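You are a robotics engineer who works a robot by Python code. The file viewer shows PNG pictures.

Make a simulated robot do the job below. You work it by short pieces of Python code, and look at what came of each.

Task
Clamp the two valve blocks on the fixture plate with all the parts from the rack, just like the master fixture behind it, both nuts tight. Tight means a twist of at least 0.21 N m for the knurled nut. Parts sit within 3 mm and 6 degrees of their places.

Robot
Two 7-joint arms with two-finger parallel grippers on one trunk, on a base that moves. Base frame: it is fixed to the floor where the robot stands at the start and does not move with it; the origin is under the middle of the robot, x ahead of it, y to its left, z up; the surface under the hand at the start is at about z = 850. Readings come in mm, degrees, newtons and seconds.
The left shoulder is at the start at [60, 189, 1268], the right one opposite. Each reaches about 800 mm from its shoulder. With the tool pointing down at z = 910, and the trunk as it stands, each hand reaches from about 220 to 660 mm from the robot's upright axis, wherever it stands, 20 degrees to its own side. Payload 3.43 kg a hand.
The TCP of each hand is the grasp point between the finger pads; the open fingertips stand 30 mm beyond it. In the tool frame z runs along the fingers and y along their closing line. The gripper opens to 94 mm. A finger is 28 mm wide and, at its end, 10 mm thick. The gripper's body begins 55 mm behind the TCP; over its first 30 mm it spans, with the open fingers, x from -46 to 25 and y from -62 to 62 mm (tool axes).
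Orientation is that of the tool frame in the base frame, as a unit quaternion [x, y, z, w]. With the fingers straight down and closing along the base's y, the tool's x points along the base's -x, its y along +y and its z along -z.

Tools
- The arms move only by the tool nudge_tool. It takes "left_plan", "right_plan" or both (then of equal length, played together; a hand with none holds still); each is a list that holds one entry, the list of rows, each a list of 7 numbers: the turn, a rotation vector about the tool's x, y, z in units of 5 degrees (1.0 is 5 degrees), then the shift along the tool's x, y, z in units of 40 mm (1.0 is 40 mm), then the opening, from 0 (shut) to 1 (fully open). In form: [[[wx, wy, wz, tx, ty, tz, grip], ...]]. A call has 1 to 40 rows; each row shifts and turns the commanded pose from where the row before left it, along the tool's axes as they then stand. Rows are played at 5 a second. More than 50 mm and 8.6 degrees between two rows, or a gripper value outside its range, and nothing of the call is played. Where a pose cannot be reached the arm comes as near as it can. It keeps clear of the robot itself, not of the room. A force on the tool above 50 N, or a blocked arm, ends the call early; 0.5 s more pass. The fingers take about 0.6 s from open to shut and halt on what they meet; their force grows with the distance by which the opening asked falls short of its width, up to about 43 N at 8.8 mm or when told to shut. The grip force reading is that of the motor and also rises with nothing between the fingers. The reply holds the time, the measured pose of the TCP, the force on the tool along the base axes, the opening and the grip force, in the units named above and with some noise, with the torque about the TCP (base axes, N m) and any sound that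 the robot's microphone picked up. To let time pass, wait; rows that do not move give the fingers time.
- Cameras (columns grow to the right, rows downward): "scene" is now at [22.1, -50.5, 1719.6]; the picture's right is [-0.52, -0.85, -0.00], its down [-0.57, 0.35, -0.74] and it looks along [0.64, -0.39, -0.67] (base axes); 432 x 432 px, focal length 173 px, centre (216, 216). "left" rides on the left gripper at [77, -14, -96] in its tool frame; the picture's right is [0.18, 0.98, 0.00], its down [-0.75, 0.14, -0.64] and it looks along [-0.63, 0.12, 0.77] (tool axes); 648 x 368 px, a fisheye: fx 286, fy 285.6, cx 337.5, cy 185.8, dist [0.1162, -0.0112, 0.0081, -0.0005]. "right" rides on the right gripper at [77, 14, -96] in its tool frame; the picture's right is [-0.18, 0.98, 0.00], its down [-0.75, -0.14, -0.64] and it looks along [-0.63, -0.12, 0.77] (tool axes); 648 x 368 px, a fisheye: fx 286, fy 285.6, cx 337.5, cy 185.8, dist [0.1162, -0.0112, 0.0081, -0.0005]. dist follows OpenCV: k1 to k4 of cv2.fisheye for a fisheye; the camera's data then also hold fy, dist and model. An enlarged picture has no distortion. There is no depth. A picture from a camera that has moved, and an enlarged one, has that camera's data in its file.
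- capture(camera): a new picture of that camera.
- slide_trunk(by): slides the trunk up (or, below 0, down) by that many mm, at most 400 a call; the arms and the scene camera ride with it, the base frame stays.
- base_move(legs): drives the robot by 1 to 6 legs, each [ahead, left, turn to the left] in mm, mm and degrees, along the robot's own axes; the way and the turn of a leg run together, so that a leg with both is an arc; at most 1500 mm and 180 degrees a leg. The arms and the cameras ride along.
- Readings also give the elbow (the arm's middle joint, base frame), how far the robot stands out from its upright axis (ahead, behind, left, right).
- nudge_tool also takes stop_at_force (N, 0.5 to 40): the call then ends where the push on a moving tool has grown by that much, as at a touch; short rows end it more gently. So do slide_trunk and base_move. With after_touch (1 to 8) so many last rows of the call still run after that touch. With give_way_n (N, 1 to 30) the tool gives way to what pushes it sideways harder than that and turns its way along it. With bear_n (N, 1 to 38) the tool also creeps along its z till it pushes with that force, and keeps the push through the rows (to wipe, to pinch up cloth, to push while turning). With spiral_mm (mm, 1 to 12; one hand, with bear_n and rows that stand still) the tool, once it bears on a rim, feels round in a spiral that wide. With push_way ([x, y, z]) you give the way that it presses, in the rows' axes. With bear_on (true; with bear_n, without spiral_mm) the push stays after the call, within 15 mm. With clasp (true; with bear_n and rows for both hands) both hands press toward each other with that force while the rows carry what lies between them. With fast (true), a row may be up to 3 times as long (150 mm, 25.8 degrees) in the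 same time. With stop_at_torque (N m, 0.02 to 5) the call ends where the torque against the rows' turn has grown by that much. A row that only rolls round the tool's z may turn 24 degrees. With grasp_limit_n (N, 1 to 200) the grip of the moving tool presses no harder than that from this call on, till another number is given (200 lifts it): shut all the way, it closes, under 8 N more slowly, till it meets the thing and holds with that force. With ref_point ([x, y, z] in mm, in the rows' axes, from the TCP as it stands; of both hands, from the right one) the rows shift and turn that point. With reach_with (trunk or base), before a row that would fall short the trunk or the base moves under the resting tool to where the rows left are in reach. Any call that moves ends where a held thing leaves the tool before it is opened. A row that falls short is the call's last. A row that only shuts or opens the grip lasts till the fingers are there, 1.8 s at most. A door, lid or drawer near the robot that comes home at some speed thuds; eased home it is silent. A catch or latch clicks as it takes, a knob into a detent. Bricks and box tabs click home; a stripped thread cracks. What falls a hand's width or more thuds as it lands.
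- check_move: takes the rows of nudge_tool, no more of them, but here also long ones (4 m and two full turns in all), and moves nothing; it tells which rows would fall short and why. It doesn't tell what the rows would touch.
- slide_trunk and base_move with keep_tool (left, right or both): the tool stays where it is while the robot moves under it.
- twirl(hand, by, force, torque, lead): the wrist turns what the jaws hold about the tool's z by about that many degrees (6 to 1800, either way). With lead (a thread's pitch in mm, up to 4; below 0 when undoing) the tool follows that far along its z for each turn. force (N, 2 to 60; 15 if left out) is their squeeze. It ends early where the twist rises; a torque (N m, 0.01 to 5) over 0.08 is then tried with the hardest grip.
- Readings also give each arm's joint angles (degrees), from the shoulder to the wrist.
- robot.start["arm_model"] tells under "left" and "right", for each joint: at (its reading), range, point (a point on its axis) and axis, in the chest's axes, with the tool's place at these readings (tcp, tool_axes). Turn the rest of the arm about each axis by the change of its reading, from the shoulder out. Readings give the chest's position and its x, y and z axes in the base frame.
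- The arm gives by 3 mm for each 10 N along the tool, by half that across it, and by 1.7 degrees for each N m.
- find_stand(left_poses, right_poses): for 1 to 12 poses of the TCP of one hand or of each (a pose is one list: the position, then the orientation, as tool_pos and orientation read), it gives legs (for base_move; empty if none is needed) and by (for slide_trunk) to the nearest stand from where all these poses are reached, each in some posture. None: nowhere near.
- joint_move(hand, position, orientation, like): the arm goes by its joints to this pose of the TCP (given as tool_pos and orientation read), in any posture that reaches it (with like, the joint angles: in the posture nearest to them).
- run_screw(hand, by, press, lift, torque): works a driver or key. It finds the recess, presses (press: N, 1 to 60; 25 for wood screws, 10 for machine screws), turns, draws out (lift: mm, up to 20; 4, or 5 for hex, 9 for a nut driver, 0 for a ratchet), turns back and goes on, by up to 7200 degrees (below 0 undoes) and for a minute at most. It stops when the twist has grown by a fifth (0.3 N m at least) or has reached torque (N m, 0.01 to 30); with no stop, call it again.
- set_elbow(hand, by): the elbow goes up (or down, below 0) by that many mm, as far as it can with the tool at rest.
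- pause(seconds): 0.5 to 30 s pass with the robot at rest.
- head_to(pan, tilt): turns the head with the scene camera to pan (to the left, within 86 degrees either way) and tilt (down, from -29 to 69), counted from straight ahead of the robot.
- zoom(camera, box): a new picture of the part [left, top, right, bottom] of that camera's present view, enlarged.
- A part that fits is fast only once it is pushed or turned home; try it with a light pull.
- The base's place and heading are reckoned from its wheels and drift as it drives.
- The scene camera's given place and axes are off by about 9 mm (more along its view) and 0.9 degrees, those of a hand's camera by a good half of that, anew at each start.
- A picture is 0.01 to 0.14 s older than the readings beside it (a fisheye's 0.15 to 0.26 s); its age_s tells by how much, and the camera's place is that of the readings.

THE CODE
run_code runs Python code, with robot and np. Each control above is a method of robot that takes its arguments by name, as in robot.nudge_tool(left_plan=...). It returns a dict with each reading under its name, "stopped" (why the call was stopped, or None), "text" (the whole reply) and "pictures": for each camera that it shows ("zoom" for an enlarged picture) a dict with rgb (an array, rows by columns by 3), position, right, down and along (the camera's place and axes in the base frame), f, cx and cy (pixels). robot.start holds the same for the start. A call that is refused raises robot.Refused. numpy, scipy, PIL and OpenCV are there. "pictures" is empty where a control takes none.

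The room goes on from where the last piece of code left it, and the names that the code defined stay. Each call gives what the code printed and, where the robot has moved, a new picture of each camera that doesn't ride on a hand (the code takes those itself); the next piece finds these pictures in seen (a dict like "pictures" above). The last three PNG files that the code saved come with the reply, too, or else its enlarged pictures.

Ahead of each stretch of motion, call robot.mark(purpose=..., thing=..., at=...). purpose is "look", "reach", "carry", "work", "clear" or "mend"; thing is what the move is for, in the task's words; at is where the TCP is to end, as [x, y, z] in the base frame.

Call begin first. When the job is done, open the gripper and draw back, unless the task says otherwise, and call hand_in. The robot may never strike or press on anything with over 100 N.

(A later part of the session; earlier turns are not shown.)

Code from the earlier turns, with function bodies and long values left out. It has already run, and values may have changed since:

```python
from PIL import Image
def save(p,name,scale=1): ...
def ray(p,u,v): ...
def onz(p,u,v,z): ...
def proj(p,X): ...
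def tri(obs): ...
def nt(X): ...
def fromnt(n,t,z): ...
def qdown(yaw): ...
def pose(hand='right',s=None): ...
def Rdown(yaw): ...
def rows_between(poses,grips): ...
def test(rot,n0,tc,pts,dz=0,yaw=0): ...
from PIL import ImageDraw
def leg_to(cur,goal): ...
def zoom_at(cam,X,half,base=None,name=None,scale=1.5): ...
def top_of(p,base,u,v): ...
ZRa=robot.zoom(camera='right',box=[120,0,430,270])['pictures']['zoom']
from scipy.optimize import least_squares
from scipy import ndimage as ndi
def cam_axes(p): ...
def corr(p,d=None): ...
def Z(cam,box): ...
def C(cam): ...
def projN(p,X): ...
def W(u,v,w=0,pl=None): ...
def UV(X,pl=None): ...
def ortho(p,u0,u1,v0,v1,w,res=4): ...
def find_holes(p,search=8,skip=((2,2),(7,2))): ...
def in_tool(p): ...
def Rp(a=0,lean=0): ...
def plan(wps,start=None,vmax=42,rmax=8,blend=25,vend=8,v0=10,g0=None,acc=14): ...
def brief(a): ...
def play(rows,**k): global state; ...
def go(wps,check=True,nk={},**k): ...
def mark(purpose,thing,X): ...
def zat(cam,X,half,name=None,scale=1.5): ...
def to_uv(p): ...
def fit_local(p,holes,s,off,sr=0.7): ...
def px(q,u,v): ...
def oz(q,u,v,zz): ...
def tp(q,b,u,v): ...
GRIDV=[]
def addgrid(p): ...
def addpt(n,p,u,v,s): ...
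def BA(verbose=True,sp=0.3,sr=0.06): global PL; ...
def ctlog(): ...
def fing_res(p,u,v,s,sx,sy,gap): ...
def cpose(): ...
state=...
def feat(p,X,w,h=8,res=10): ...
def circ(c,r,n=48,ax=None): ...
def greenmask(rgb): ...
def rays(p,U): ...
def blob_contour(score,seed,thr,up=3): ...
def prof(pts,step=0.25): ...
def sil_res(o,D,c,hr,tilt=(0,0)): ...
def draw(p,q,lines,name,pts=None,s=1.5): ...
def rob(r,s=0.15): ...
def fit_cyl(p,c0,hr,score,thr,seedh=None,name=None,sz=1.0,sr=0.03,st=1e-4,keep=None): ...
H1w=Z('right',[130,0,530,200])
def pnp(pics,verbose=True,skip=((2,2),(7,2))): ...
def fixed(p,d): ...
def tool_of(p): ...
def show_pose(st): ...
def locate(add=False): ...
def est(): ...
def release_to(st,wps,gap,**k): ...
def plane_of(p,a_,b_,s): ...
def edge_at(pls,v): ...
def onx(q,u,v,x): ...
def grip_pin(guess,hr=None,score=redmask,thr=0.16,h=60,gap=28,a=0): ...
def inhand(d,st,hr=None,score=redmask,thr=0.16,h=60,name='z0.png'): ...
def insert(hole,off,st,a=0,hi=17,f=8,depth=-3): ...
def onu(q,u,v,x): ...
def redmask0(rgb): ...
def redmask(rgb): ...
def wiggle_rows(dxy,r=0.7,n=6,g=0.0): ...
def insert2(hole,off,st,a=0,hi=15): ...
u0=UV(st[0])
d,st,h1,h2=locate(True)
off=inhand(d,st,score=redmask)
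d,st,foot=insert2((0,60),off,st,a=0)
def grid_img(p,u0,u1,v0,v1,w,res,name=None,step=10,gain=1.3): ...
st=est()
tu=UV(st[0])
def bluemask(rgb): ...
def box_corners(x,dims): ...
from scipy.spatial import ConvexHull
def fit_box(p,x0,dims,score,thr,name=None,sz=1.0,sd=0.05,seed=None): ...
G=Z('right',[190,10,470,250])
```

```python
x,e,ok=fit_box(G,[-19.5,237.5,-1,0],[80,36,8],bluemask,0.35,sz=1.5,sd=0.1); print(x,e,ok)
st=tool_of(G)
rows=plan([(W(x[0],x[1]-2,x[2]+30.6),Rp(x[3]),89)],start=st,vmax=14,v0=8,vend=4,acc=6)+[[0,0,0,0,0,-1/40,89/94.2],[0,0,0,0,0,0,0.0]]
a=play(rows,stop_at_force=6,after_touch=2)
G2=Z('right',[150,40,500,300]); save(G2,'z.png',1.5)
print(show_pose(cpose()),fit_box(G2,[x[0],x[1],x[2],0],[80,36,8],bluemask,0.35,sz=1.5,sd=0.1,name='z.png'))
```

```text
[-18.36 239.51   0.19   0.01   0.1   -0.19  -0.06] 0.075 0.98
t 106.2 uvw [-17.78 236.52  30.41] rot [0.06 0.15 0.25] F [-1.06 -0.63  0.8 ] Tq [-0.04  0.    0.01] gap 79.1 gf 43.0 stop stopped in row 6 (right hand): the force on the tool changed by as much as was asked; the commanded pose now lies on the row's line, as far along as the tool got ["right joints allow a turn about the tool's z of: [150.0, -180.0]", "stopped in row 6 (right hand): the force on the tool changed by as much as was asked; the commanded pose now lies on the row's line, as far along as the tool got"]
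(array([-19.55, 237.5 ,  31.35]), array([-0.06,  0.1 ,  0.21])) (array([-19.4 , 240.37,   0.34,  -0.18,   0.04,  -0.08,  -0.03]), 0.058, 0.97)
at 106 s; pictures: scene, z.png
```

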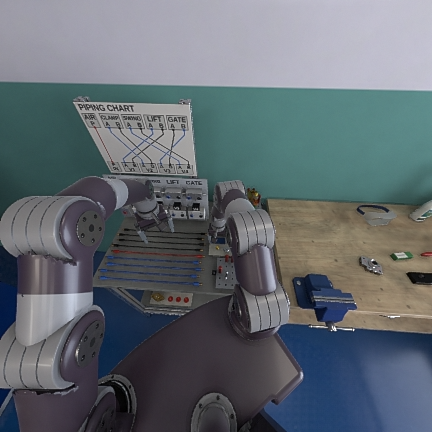

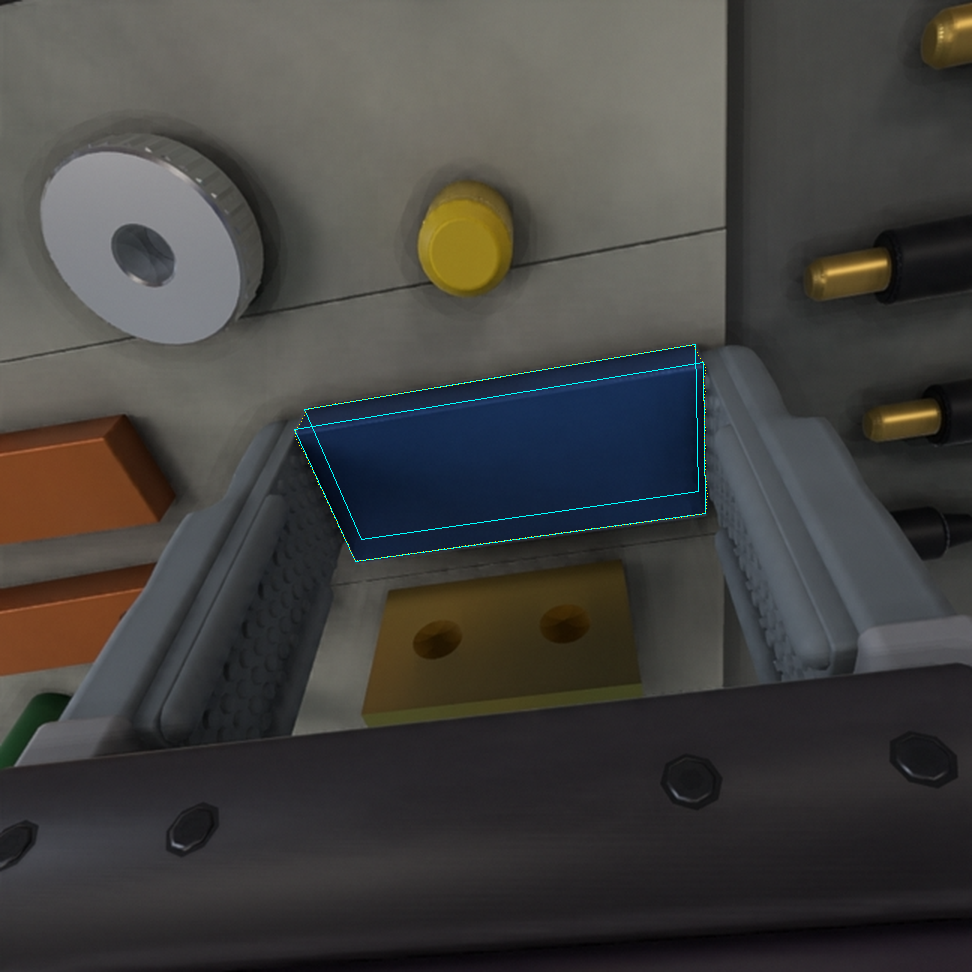

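```python
st=est(); u0=UV(st[0])
mark('carry','blue parallel',W(45,89,31))
a=go([(W(u0[0],u0[1]-2,106),None,0),(W(45,88,98),Rp(0),0)],start=st,blend=35,v0=7,acc=12)
def locate(add=False,boxes=([250,0,420,150],[130,0,530,200])):
    hs=[Z('right',b) for b in boxes]; d=pnp(hs); st=tool_of(fixed(hs[0],d))
    if add: addgrid(hs[1])
    return d,st,hs[0],hs[1]
d,st,h1,h2=locate(True); print(show_pose(st)); save(h2,'z2.png',1.5)
hb=fixed(Z('right',[150,40,500,300]),d); tu=UV(st[0])
x,e,ok=fit_box(hb,[tu[0],tu[1]+2.9,tu[2]-31,0],[80,36,8],bluemask,0.35,sz=0.7,sd=0.1,name='z.png'); print(x,e,ok,x[:3]-tu)
```

```text
t 108.4 uvw [45.26 85.88 97.81] rot [-0.04  0.11  0.25] F [-0.21  0.35 -0.3 ] Tq [-0.01  0.04 -0.03] gap 79.1 gf 43.5 stop None ["right joints allow a turn about the tool's z of: [320.0, -340.0]"]
pnp n [7, 25] d [ 0.    0.06 -0.06  0.64 -1.65  0.6 ] rms 0.61
(array([43.66, 86.79, 96.41]), array([-0.07, -0.03,  0.09]))
[43.78 89.45 65.48 -0.11 -0.05  0.1   0.06] 0.057 0.97 [  0.12   2.66 -30.93]
at 108 s; pictures: scene, z2.png, z.png
```

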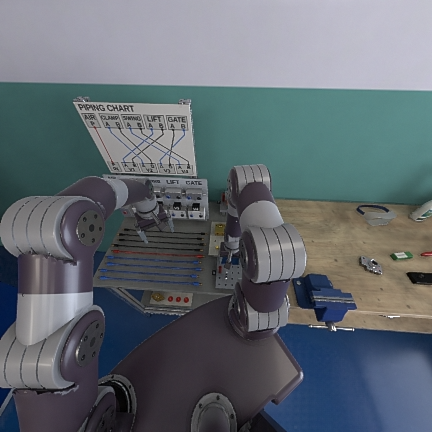

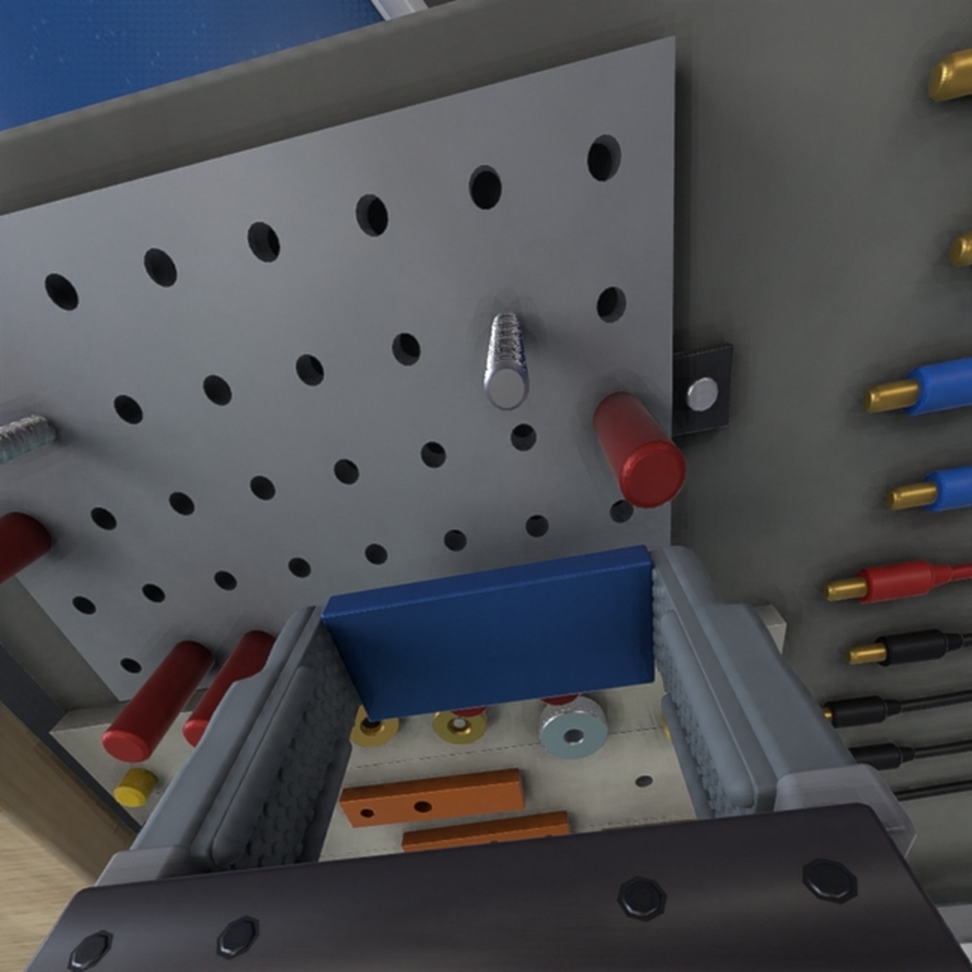

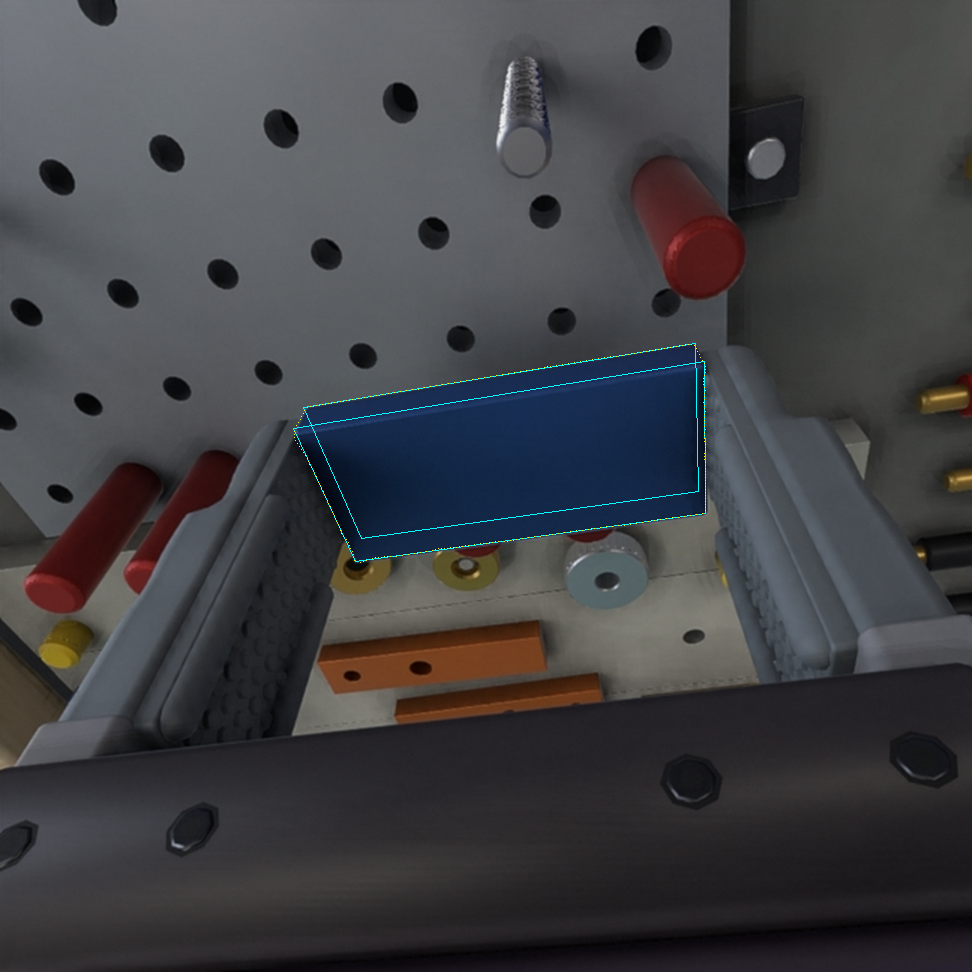

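```python
offp=x[:3]-tu
def tcp_for(c,offp): return W(*(np.array(c,float)-offp))
a=go([(tcp_for((45,90.3,58),offp),Rp(0),0),(tcp_for((45,91,5),offp),None,0)],start=st,vmax=16,v0=6,vend=5,acc=6,blend=3)
d,st,h1,h2=locate(); print(UV(st[0])+offp,show_pose(st)[1])
a=go([(tcp_for((45,92,2),offp),Rp(0),0),(tcp_for((45,92,-3),offp),None,0)],start=st,vmax=3,v0=2,vend=2,acc=1,blend=.5,nk=dict(stop_at_force=5))
d,st,h1,h2=locate(); tu=UV(st[0]); print(tu+offp,show_pose(st)[1])
hb=fixed(Z('right',[150,40,500,300]),d)
print(fit_box(hb,[45,92,0,0],[80,36,8],bluemask,0.35,sz=0.7,sd=0.1,name='z.png'))
```

```text
t 110.1 uvw [47.95 87.14 46.81] rot [-0.06 -0.15  0.1 ] F [ 2.46 -3.76 28.8 ] Tq [-0.13 -0.08  0.05] gap 79.1 gf 43.1 stop None ["right joints allow a turn about the tool's z of: [320.0, -340.0]"]
pnp n [2, 16] d [-0.13  0.    0.04  0.79 -1.59 -0.38] rms 0.59
[48.   88.8  13.98] [ 0.04 -0.17  0.12]
t 111.0 uvw [47.76 90.61 46.01] rot [-0.06 -0.15  0.1 ] F [-1.34  1.35  2.4 ] Tq [ 0.04  0.04 -0.02] gap 79.1 gf 42.8 stop stopped in row 2 (right hand): the force on the tool changed by as much as was asked; the commanded pose now lies on the row's line, as far along as the tool got ["right joints allow a turn about the tool's z of: [320.0, -340.0]", "stopped in row 2 (right hand): the force on the tool changed by as much as was asked; the commanded pose now lies on the row's line, as far along as the tool got"]
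pnp n [2, 16] d [ 0.16  0.   -0.08 -0.36 -0.57  0.92] rms 0.59
[47.7  91.92 14.25] [-0.03  0.04  0.14]
(array([45.28, 98.24,  1.32, -0.14,  0.02,  0.05,  0.05]), 2.298, 0.47)
at 111 s; pictures: scene, z.png
```

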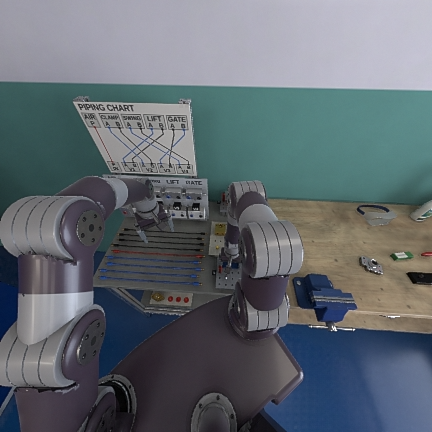

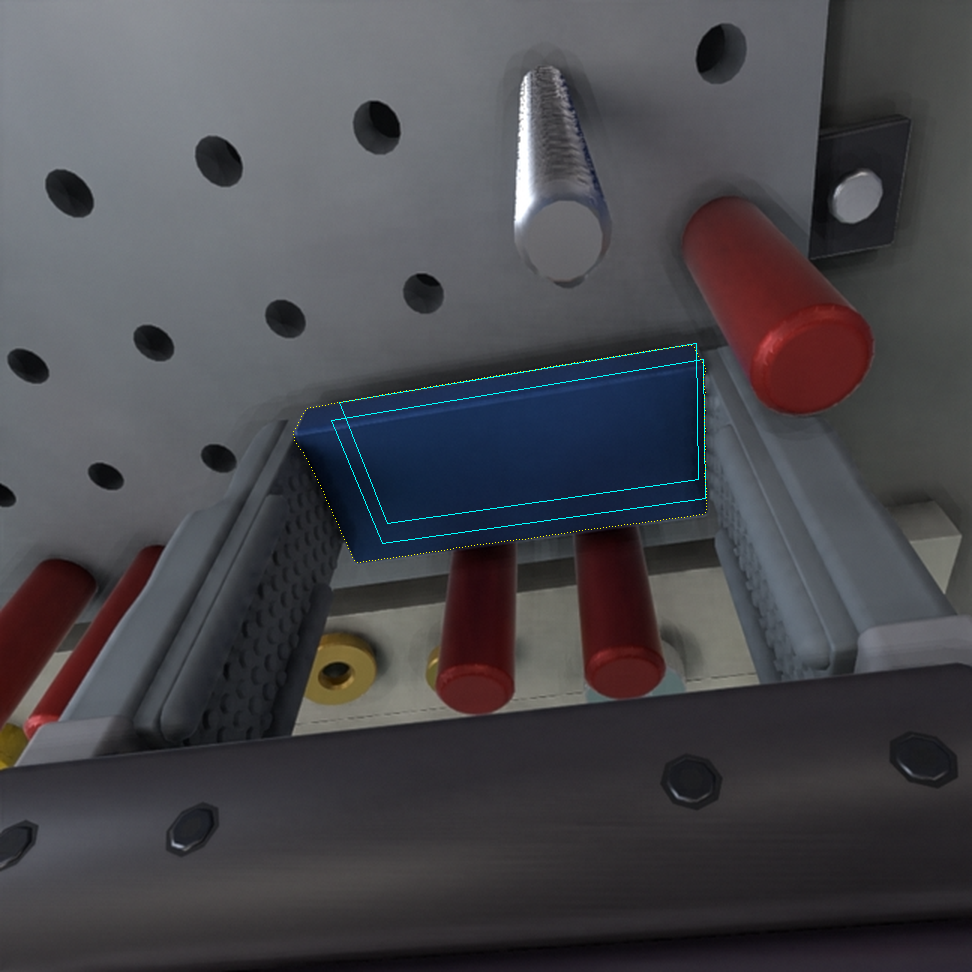

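```python
print(onz(to_uv(corr(GRIDV[-1][0])),644/1.5,781/1.5,-1))
grid_img(GRIDV[-1][0],-70,60,170,290,-1,6,'o.png')
LZ=Z('left',[0,0,60,130]); save(LZ,'z.png',1.5)
SV=zat('scene',W(0,200,10),36,'z2.png',2)
```

```text
[ -4.13 238.55  -1.  ]
at 111 s; pictures: o.png, z.png, z2.png
```

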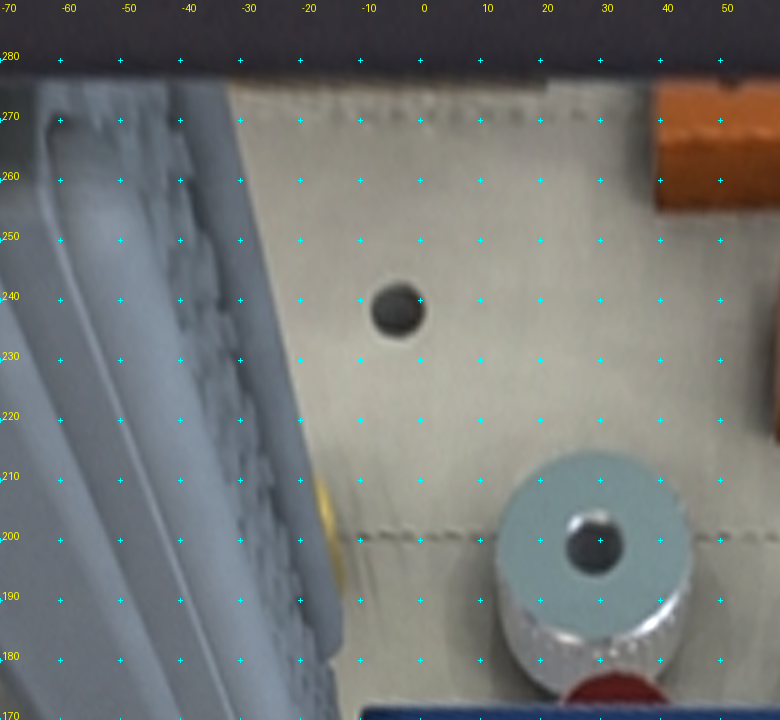

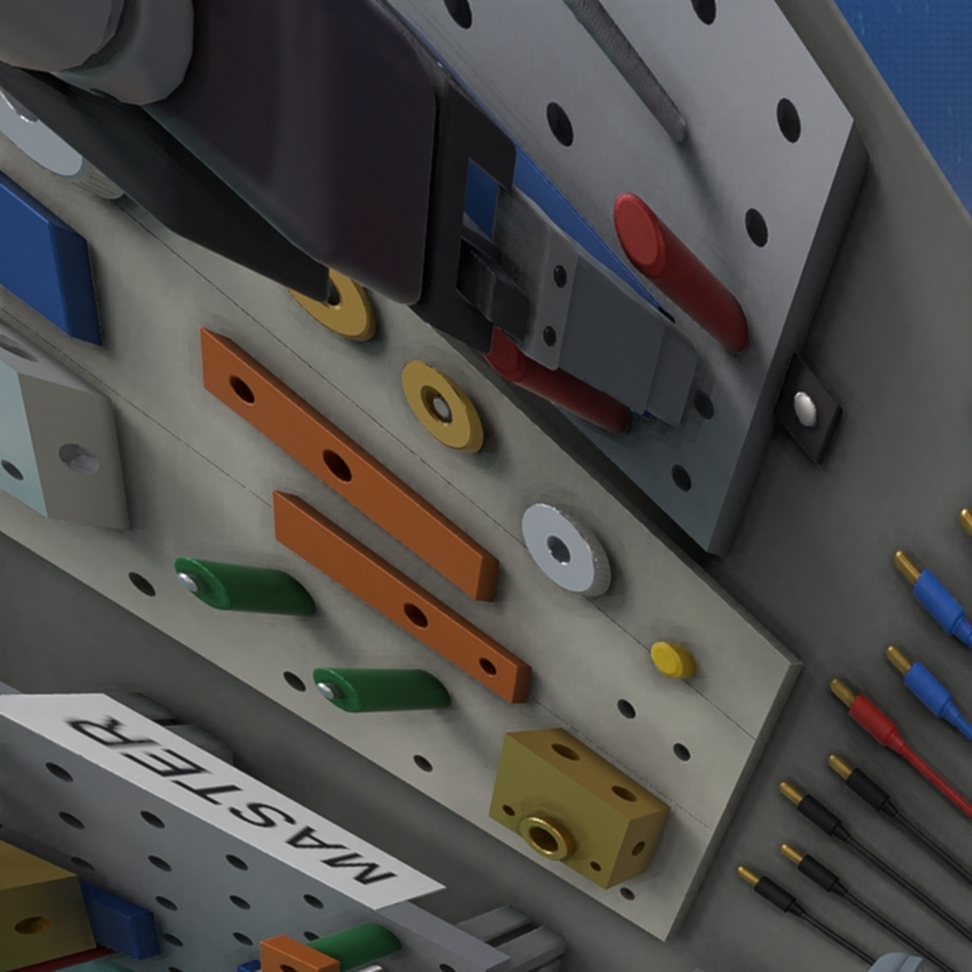

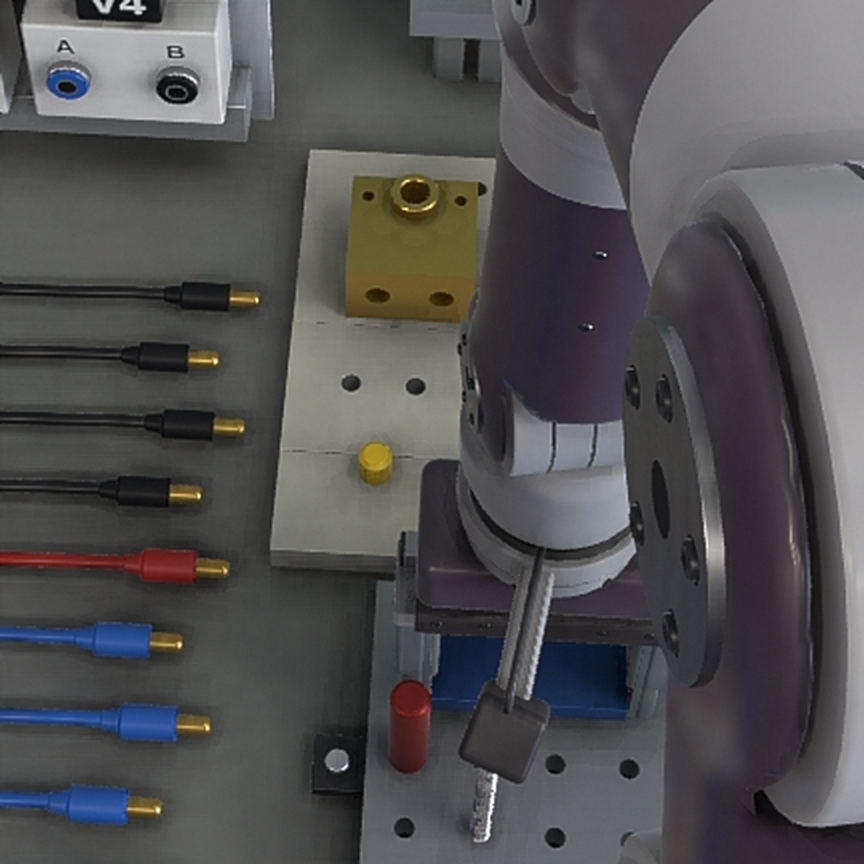

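```python
mark('mend','blue parallel',W(45,89.3,31))
a=go([(W(tu[0],tu[1],tu[2]+1.5),None,0),(tcp_for((45,92,16),offp),Rp(0),0)],start=st,vmax=2,v0=1.5,vend=1.5,acc=1,blend=.3)
d,st,h1,h2=locate(); tu=UV(st[0]); c=tu+offp; print(c,show_pose(st)[1])
e=st[1].inv().apply(W(45,92,0)-W(c[0],c[1],0)); assert np.linalg.norm(e)<2
play(wiggle_rows(e[:2],r=0.8),bear_n=5)
d,st,h1,h2=locate(); tu=UV(st[0]); c=tu+offp; print(c,show_pose(st)[1])
hb=fixed(Z('right',[150,40,500,300]),d)
print(fit_box(hb,[c[0],c[1],c[2],0],[80,36,8],bluemask,0.35,sz=0.7,sd=0.1,name='z.png'))
```

```text
t 111.9 uvw [46.4  88.   45.01] rot [ 0.04 -0.11  0.1 ] F [ 0.07 -0.07 -0.8 ] Tq [-0.01 -0.02 -0.03] gap 79.1 gf 43.4 stop None ["right joints allow a turn about the tool's z of: [320.0, -340.0]"]
pnp n [2, 16] d [-0.04  0.05 -0.01 -0.83 -2.07 -0.14] rms 0.59
[46.99 91.18 13.99] [0.08 0.06 0.15]
Traceback (most recent call last):
  File "code62", line 5, in <module>
    e=st[1].inv().apply(W(45,92,0)-W(c[0],c[1],0)); assert np.linalg.norm(e)<2
                                                           ^^^^^^^^^^^^^^^^^^^
AssertionError
at 112 s; pictures: scene, 292_zoom.png, 293_zoom.png
```

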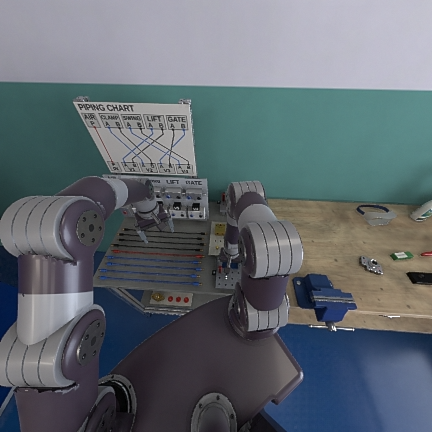

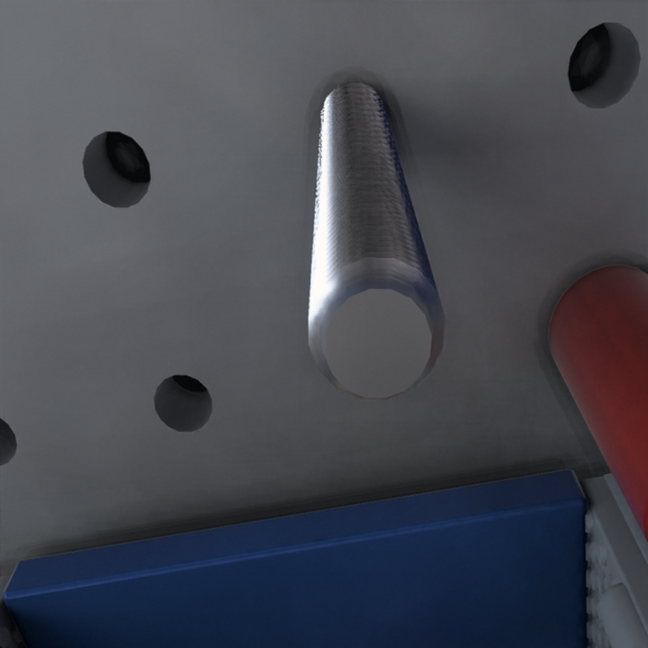

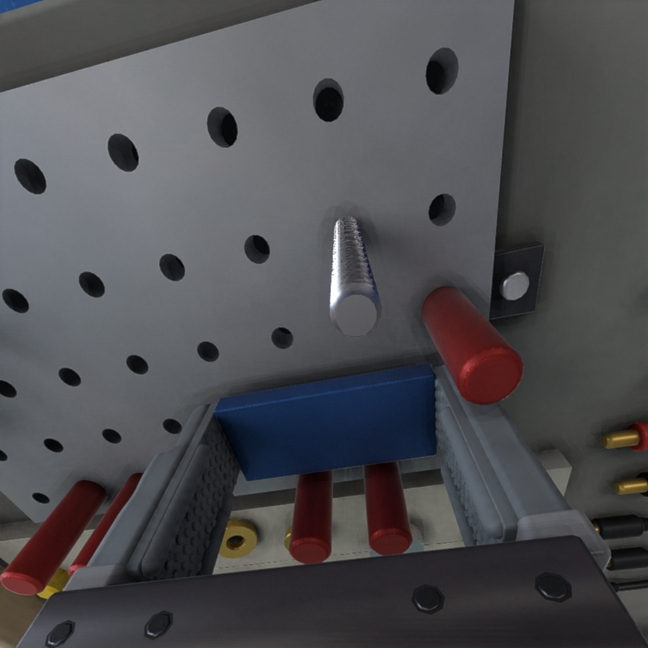

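```python
play(wiggle_rows(e[:2],r=0.9),bear_n=4)
d,st,h1,h2=locate(); tu=UV(st[0]); c=tu+offp; print(c,show_pose(st)[1])
hb=fixed(Z('right',[150,40,500,300]),d)
print(fit_box(hb,[c[0],c[1],c[2],0],[80,36,8],bluemask,0.35,sz=0.7,sd=0.1,name='z.png'))
```

```text
t 114.1 uvw [43.86 89.99 45.11] rot [0.21 0.09 0.25] F [ 0.33 -4.32  2.8 ] Tq [-0.13  0.07  0.05] gap 79.1 gf 43.1 stop None ["right joints allow a turn about the tool's z of: [320.0, -340.0]"]
pnp n [2, 16] d [-0.   -0.01 -0.09  0.05 -1.48 -0.99] rms 0.59
[43.99 91.61 13.19] [0.06 0.24 0.13]
(array([44.07, 91.44, 13.45,  0.02, -0.03,  0.07,  0.05]), 0.082, 0.95)
at 114 s; pictures: scene, z.png
```

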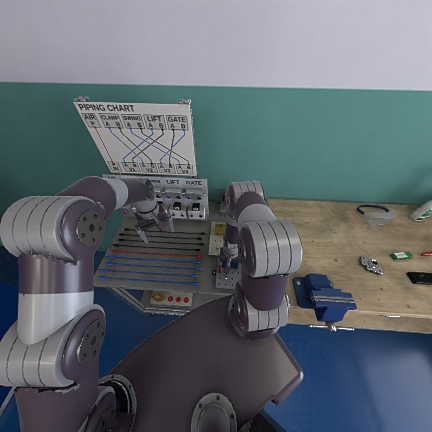

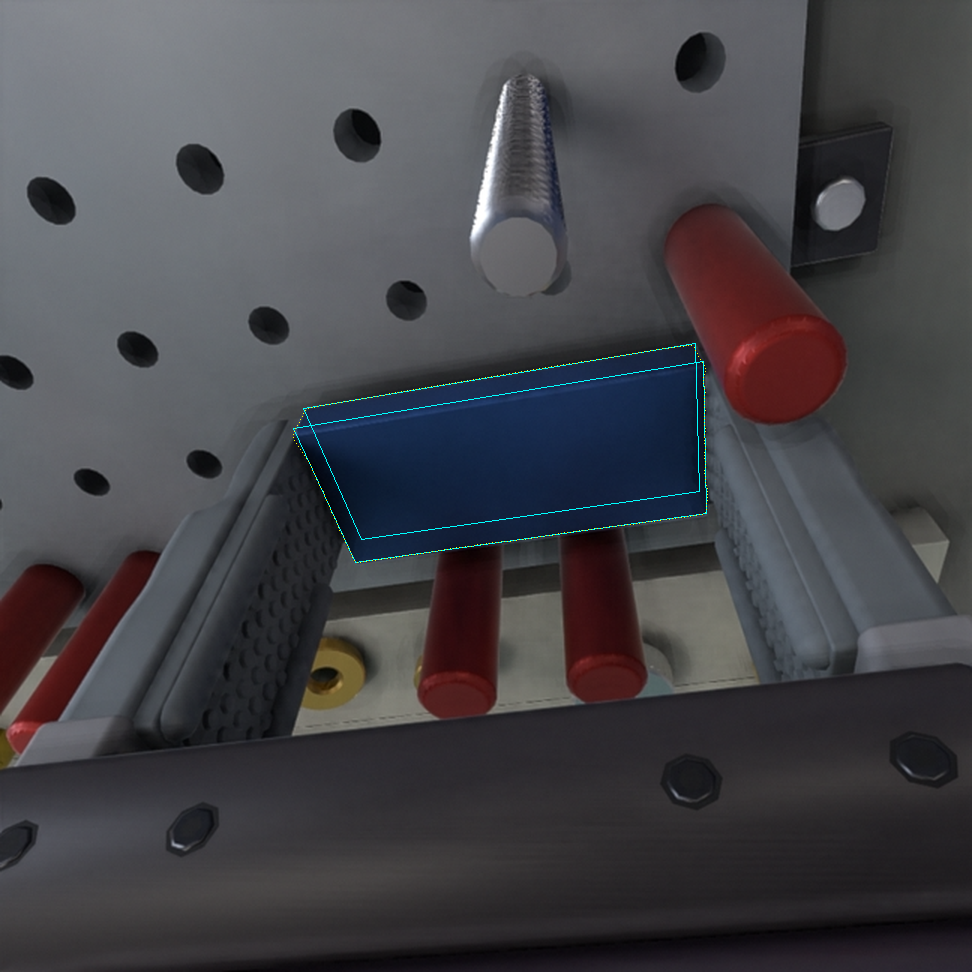

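```python
xg=fit_box(G,[-19.5,237.5,-1,0],[80,36,8],bluemask,0.35,sz=1.5,sd=0.1)[0]; print(xg)
i1=grid_img(G,-70,30,190,280,xg[2],6)
Pw=GRIDV[-1][0]; dd=pnp([Pw]); Pw2=fixed(Pw,dd)
i2=grid_img(Pw2,-70,30,190,280,-1,6)
Image.fromarray(np.hstack([np.array(i1),np.array(i2)])).save('o.png')
def seam(p,w,u0,u1,v0,v1):
    g=ortho(p,u0,u1,v0,v1,w,10).astype(float).mean((1,2)); g=ndi.gaussian_filter1d(g,3)-ndi.gaussian_filter1d(g,20); return v1-np.argmin(g[10:-10])/10-1
print('G seams',seam(G,xg[2],-8,8,195,208),seam(G,xg[2],-58,-45,264,276),'centre',xg[1])
print('Pw seams',seam(Pw2,-1,-8,8,195,208),seam(Pw2,-1,-15,15,264,275))
g=ortho(Pw2,-14,6,228,248,-1,10).mean(2); m=g<np.median(g)*0.7; yy,xx=np.nonzero(m); print('hole',-14+xx.mean()/10,248-yy.mean()/10,2*np.sqrt(m.sum()/np.pi)/10)
for P_,w_ in [(ZRa,-1)]:
    x_=fit_box(P_,[-19.5,237.5,-1,0],[80,36,8],bluemask,0.35,sz=0.1,sd=0.3)[0]; print(x_,seam(P_,-1,-8,8,195,208),seam(P_,-1,-15,15,264,275))
```

```text
[-18.36 239.51   0.19   0.01   0.1   -0.19  -0.06]
pnp n [25] d [ 0.01  0.1  -0.02  0.53 -1.45  0.44] rms 0.28
G seams 201.1 271.2 centre 239.51067074599098
Pw seams 198.5 274.0
hole -4.671191998688309 236.00044269552384 8.81220062376008
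[-20.58 238.62  -1.02   0.12  -0.5   -0.35  -0.41] 199.6 274.0
at 114 s; pictures: o.png
```

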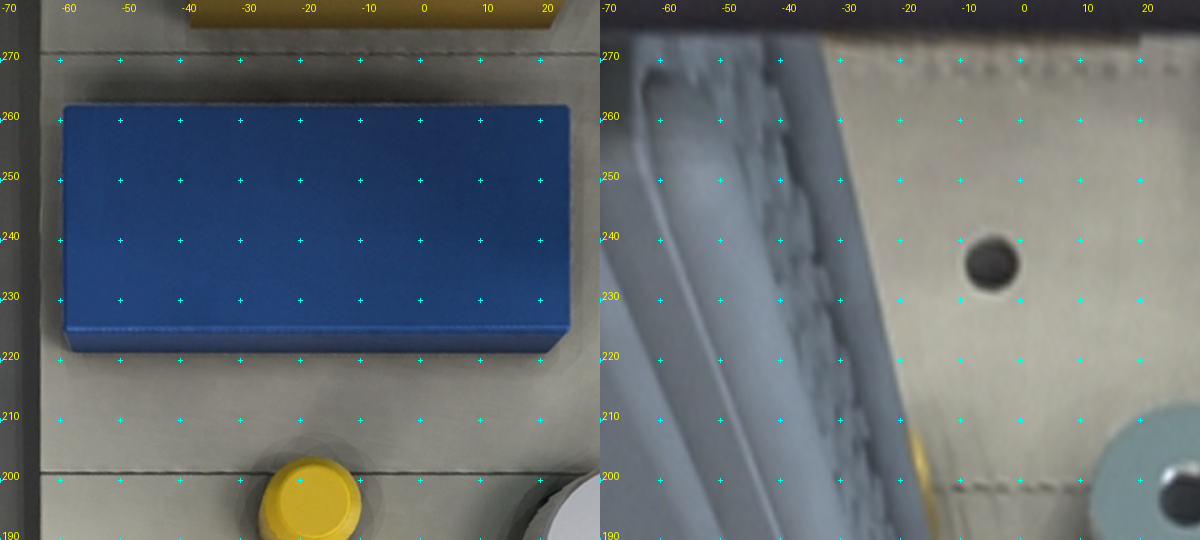

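```python
e=st[1].inv().apply(W(0.9,-1.2,0)-W(0,0,0))
play(wiggle_rows(e[:2],r=0.5,n=4),bear_n=8)
d,st,h1,h2=locate(); tu=UV(st[0]); c=tu+offp; print(c,show_pose(st)[1])
hb=fixed(Z('right',[150,40,500,300]),d)
print(fit_box(hb,[c[0],c[1],c[2],0],[80,36,8],bluemask,0.35,sz=0.7,sd=0.1,name='z.png'))
```

```text
t 116.1 uvw [44.85 89.28 35.41] rot [0.21 0.09 0.25] F [ 1.12 -2.83  1.3 ] Tq [-0.13 -0.01  0.01] gap 79.1 gf 42.7 stop None ["right joints allow a turn about the tool's z of: [320.0, -340.0]"]
pnp n [2, 16] d [ 0.01  0.08  0.03  0.05 -1.02 -1.36] rms 0.54
[44.84 90.8   4.16] [0.07 0.24 0.15]
(array([44.95, 90.67,  4.4 , -0.01, -0.01,  0.04,  0.03]), 0.06, 0.96)
at 116 s; pictures: scene, z.png
```

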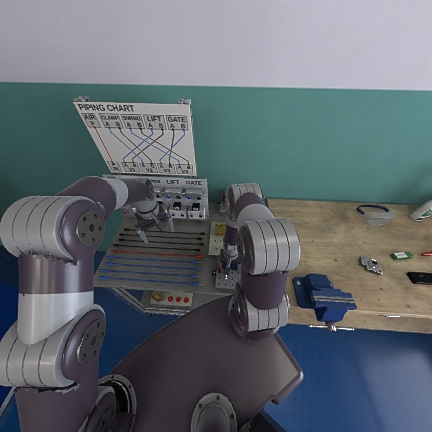

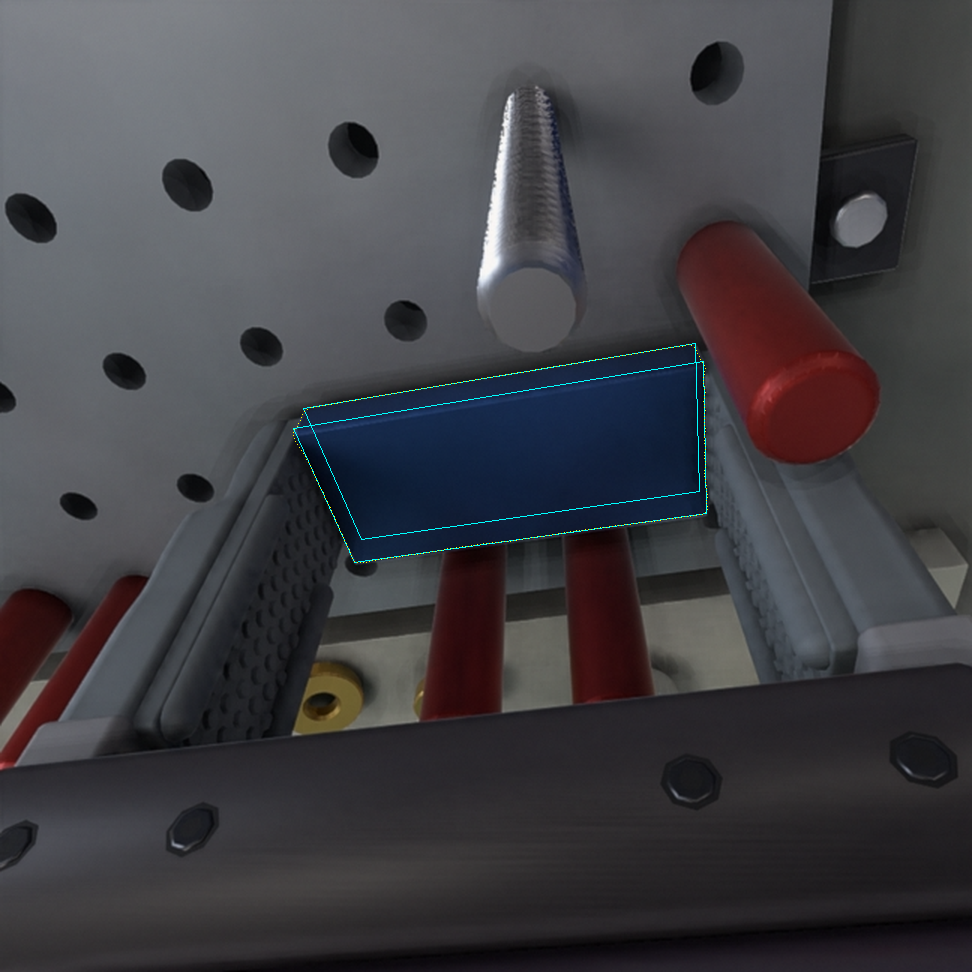

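```python
mark('carry','blue parallel',W(45,88,31))
play(plan([(W(tu[0],tu[1]-0.4,tu[2]-7.5),None,0)],start=st,vmax=3,v0=2,vend=2),stop_at_force=10)
d,st,h1,h2=locate(); tu=UV(st[0]); c=tu+offp; print(c)
assert c[2]<1.2
mark('reach','blue parallel',W(229,237,30))
a=release_to(st,[(W(tu[0],tu[1]+2,112),None,88),(W(205,215,100),None,88),(W(227,237,72),Rp(0),88)],87,blend=22)
G=Z('right',[190,10,470,250]); print(show_pose(cpose()))
xg,e,ok=fit_box(G,[230.5,238,-1,0],[80,36,8],bluemask,0.35,name='z.png',sz=1.5,sd=0.1); print(xg,e,ok)
Gw=Z('right',[100,0,330,300]); save(Gw,'z2.png',1.5)
```

```text
t 117.6 uvw [45.34 88.07 31.31] rot [0.11 0.04 0.25] F [ 2.19 -0.79  1.1 ] Tq [-0.01 -0.02  0.  ] gap 79.1 gf 43.2 stop stopped in row 4 (right hand): the force on the tool changed by as much as was asked; the commanded pose now lies on the row's line, as far along as the tool got ["right joints allow a turn about the tool's z of: [320.0, -340.0]", "stopped in row 4 (right hand): the force on the tool changed by as much as was asked; the commanded pose now lies on the row's line, as far along as the tool got"]
pnp n [2, 16] d [ 0.03  0.09 -0.05 -0.4  -0.87 -0.9 ] rms 0.67
[44.76 90.67  0.15]
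t 120.9 uvw [226.96 238.22  71.31] rot [-0.04  0.11 -0.26] F [0.21 0.21 0.1 ] Tq [-0.01 -0.02 -0.01] gap 87.1 gf 0.1 stop None ["right joints allow a turn about the tool's z of: [190.0, -150.0]"]
(array([228.19, 237.44,  71.55]), array([ 0.  ,  0.12, -0.26]))
[231.6  237.61  -0.92   0.04   0.1   -0.21  -0.07] 0.077 0.89
at 121 s; pictures: scene, z.png, z2.png
```

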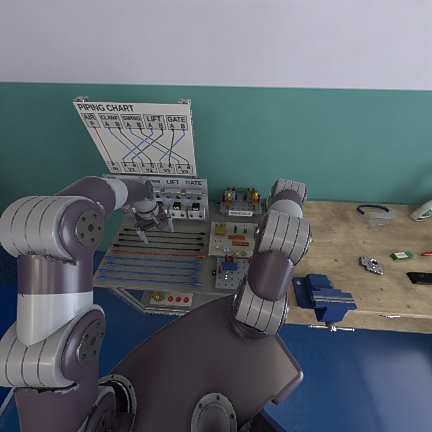

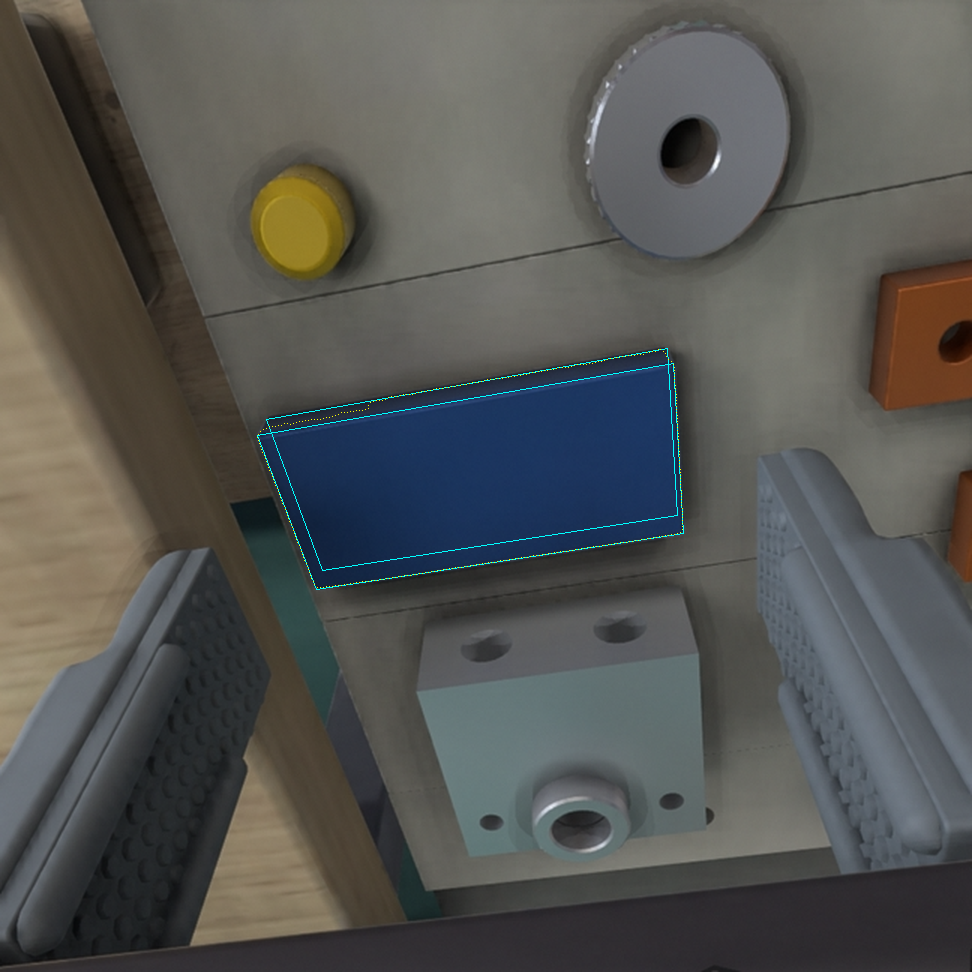

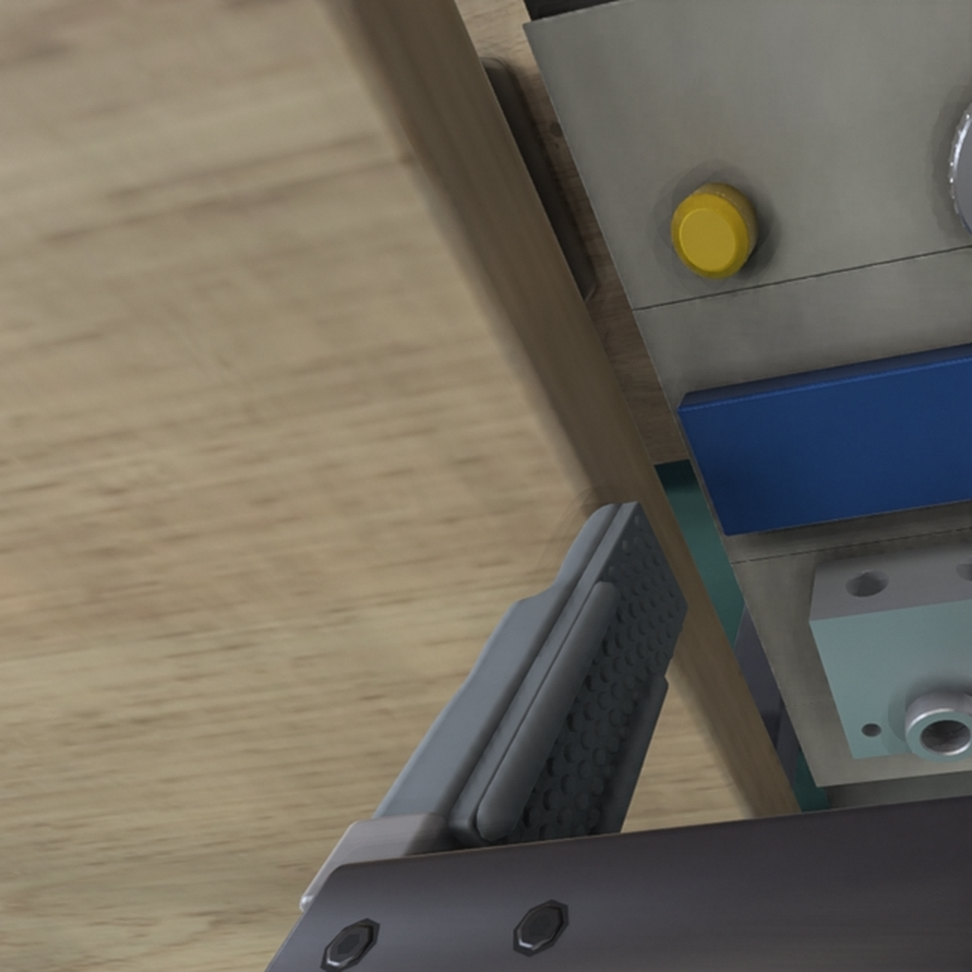

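```python
ims=[]
for P_ in [Gw,ZRa,H1w,GRIDV[4][0]]:
    if P_ is not Gw and P_ is not ZRa: P_=fixed(P_,pnp([P_],verbose=False))
    print(UV(corr(P_)['position']))
    ims.append(np.vstack([np.array(grid_img(P_,255,320,150,210,w_,5,gain=1.6)) for w_ in (-5,30)]))
Image.fromarray(np.hstack(ims)).save('o.png')
```

```text
[211.15 161.19 165.09]
[ 95.38  31.41 302.39]
[160.23  45.07 185.67]
[ 71.02 134.33 176.27]
at 121 s; pictures: o.png
```

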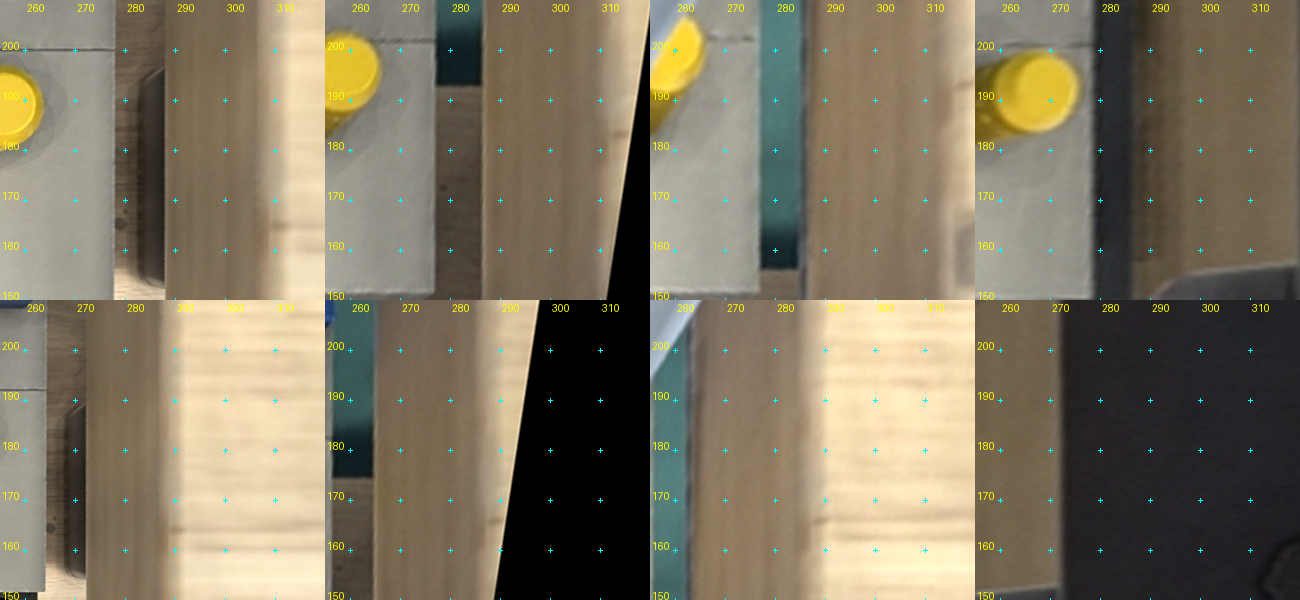

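```python
st=tool_of(G)
a=go([(W(xg[0],xg[1]-1,xg[2]+30+13),Rp(0),84)],start=st,g0=84/94.2,vmax=8,v0=5,vend=4,acc=3,nk=dict(stop_at_force=5))
G=Z('right',[150,40,500,300]); st=tool_of(G); tu=UV(st[0])
xg,e,ok=fit_box(G,[231,238,-1,0],[80,36,8],bluemask,0.35,name='z.png',sz=1.5,sd=0.1); print(xg,e,ok,xg[:3]-tu,show_pose(st))
```

```text
t 122.6 uvw [231.13 239.26  43.31] rot [-0.02 -0.26  0.36] F [-0.21  0.21 -0.5 ] Tq [-0.01  0.01  0.04] gap 84.2 gf 0.1 stop None ["right joints allow a turn about the tool's z of: [190.0, -150.0]"]
[230.14 239.56  -1.48   0.05   0.07  -0.15  -0.06] 0.059 0.98 [  0.64   0.38 -44.48] (array([229.51, 239.18,  43.  ]), array([-0.14, -0.24,  0.25]))
at 123 s; pictures: scene, z.png
```

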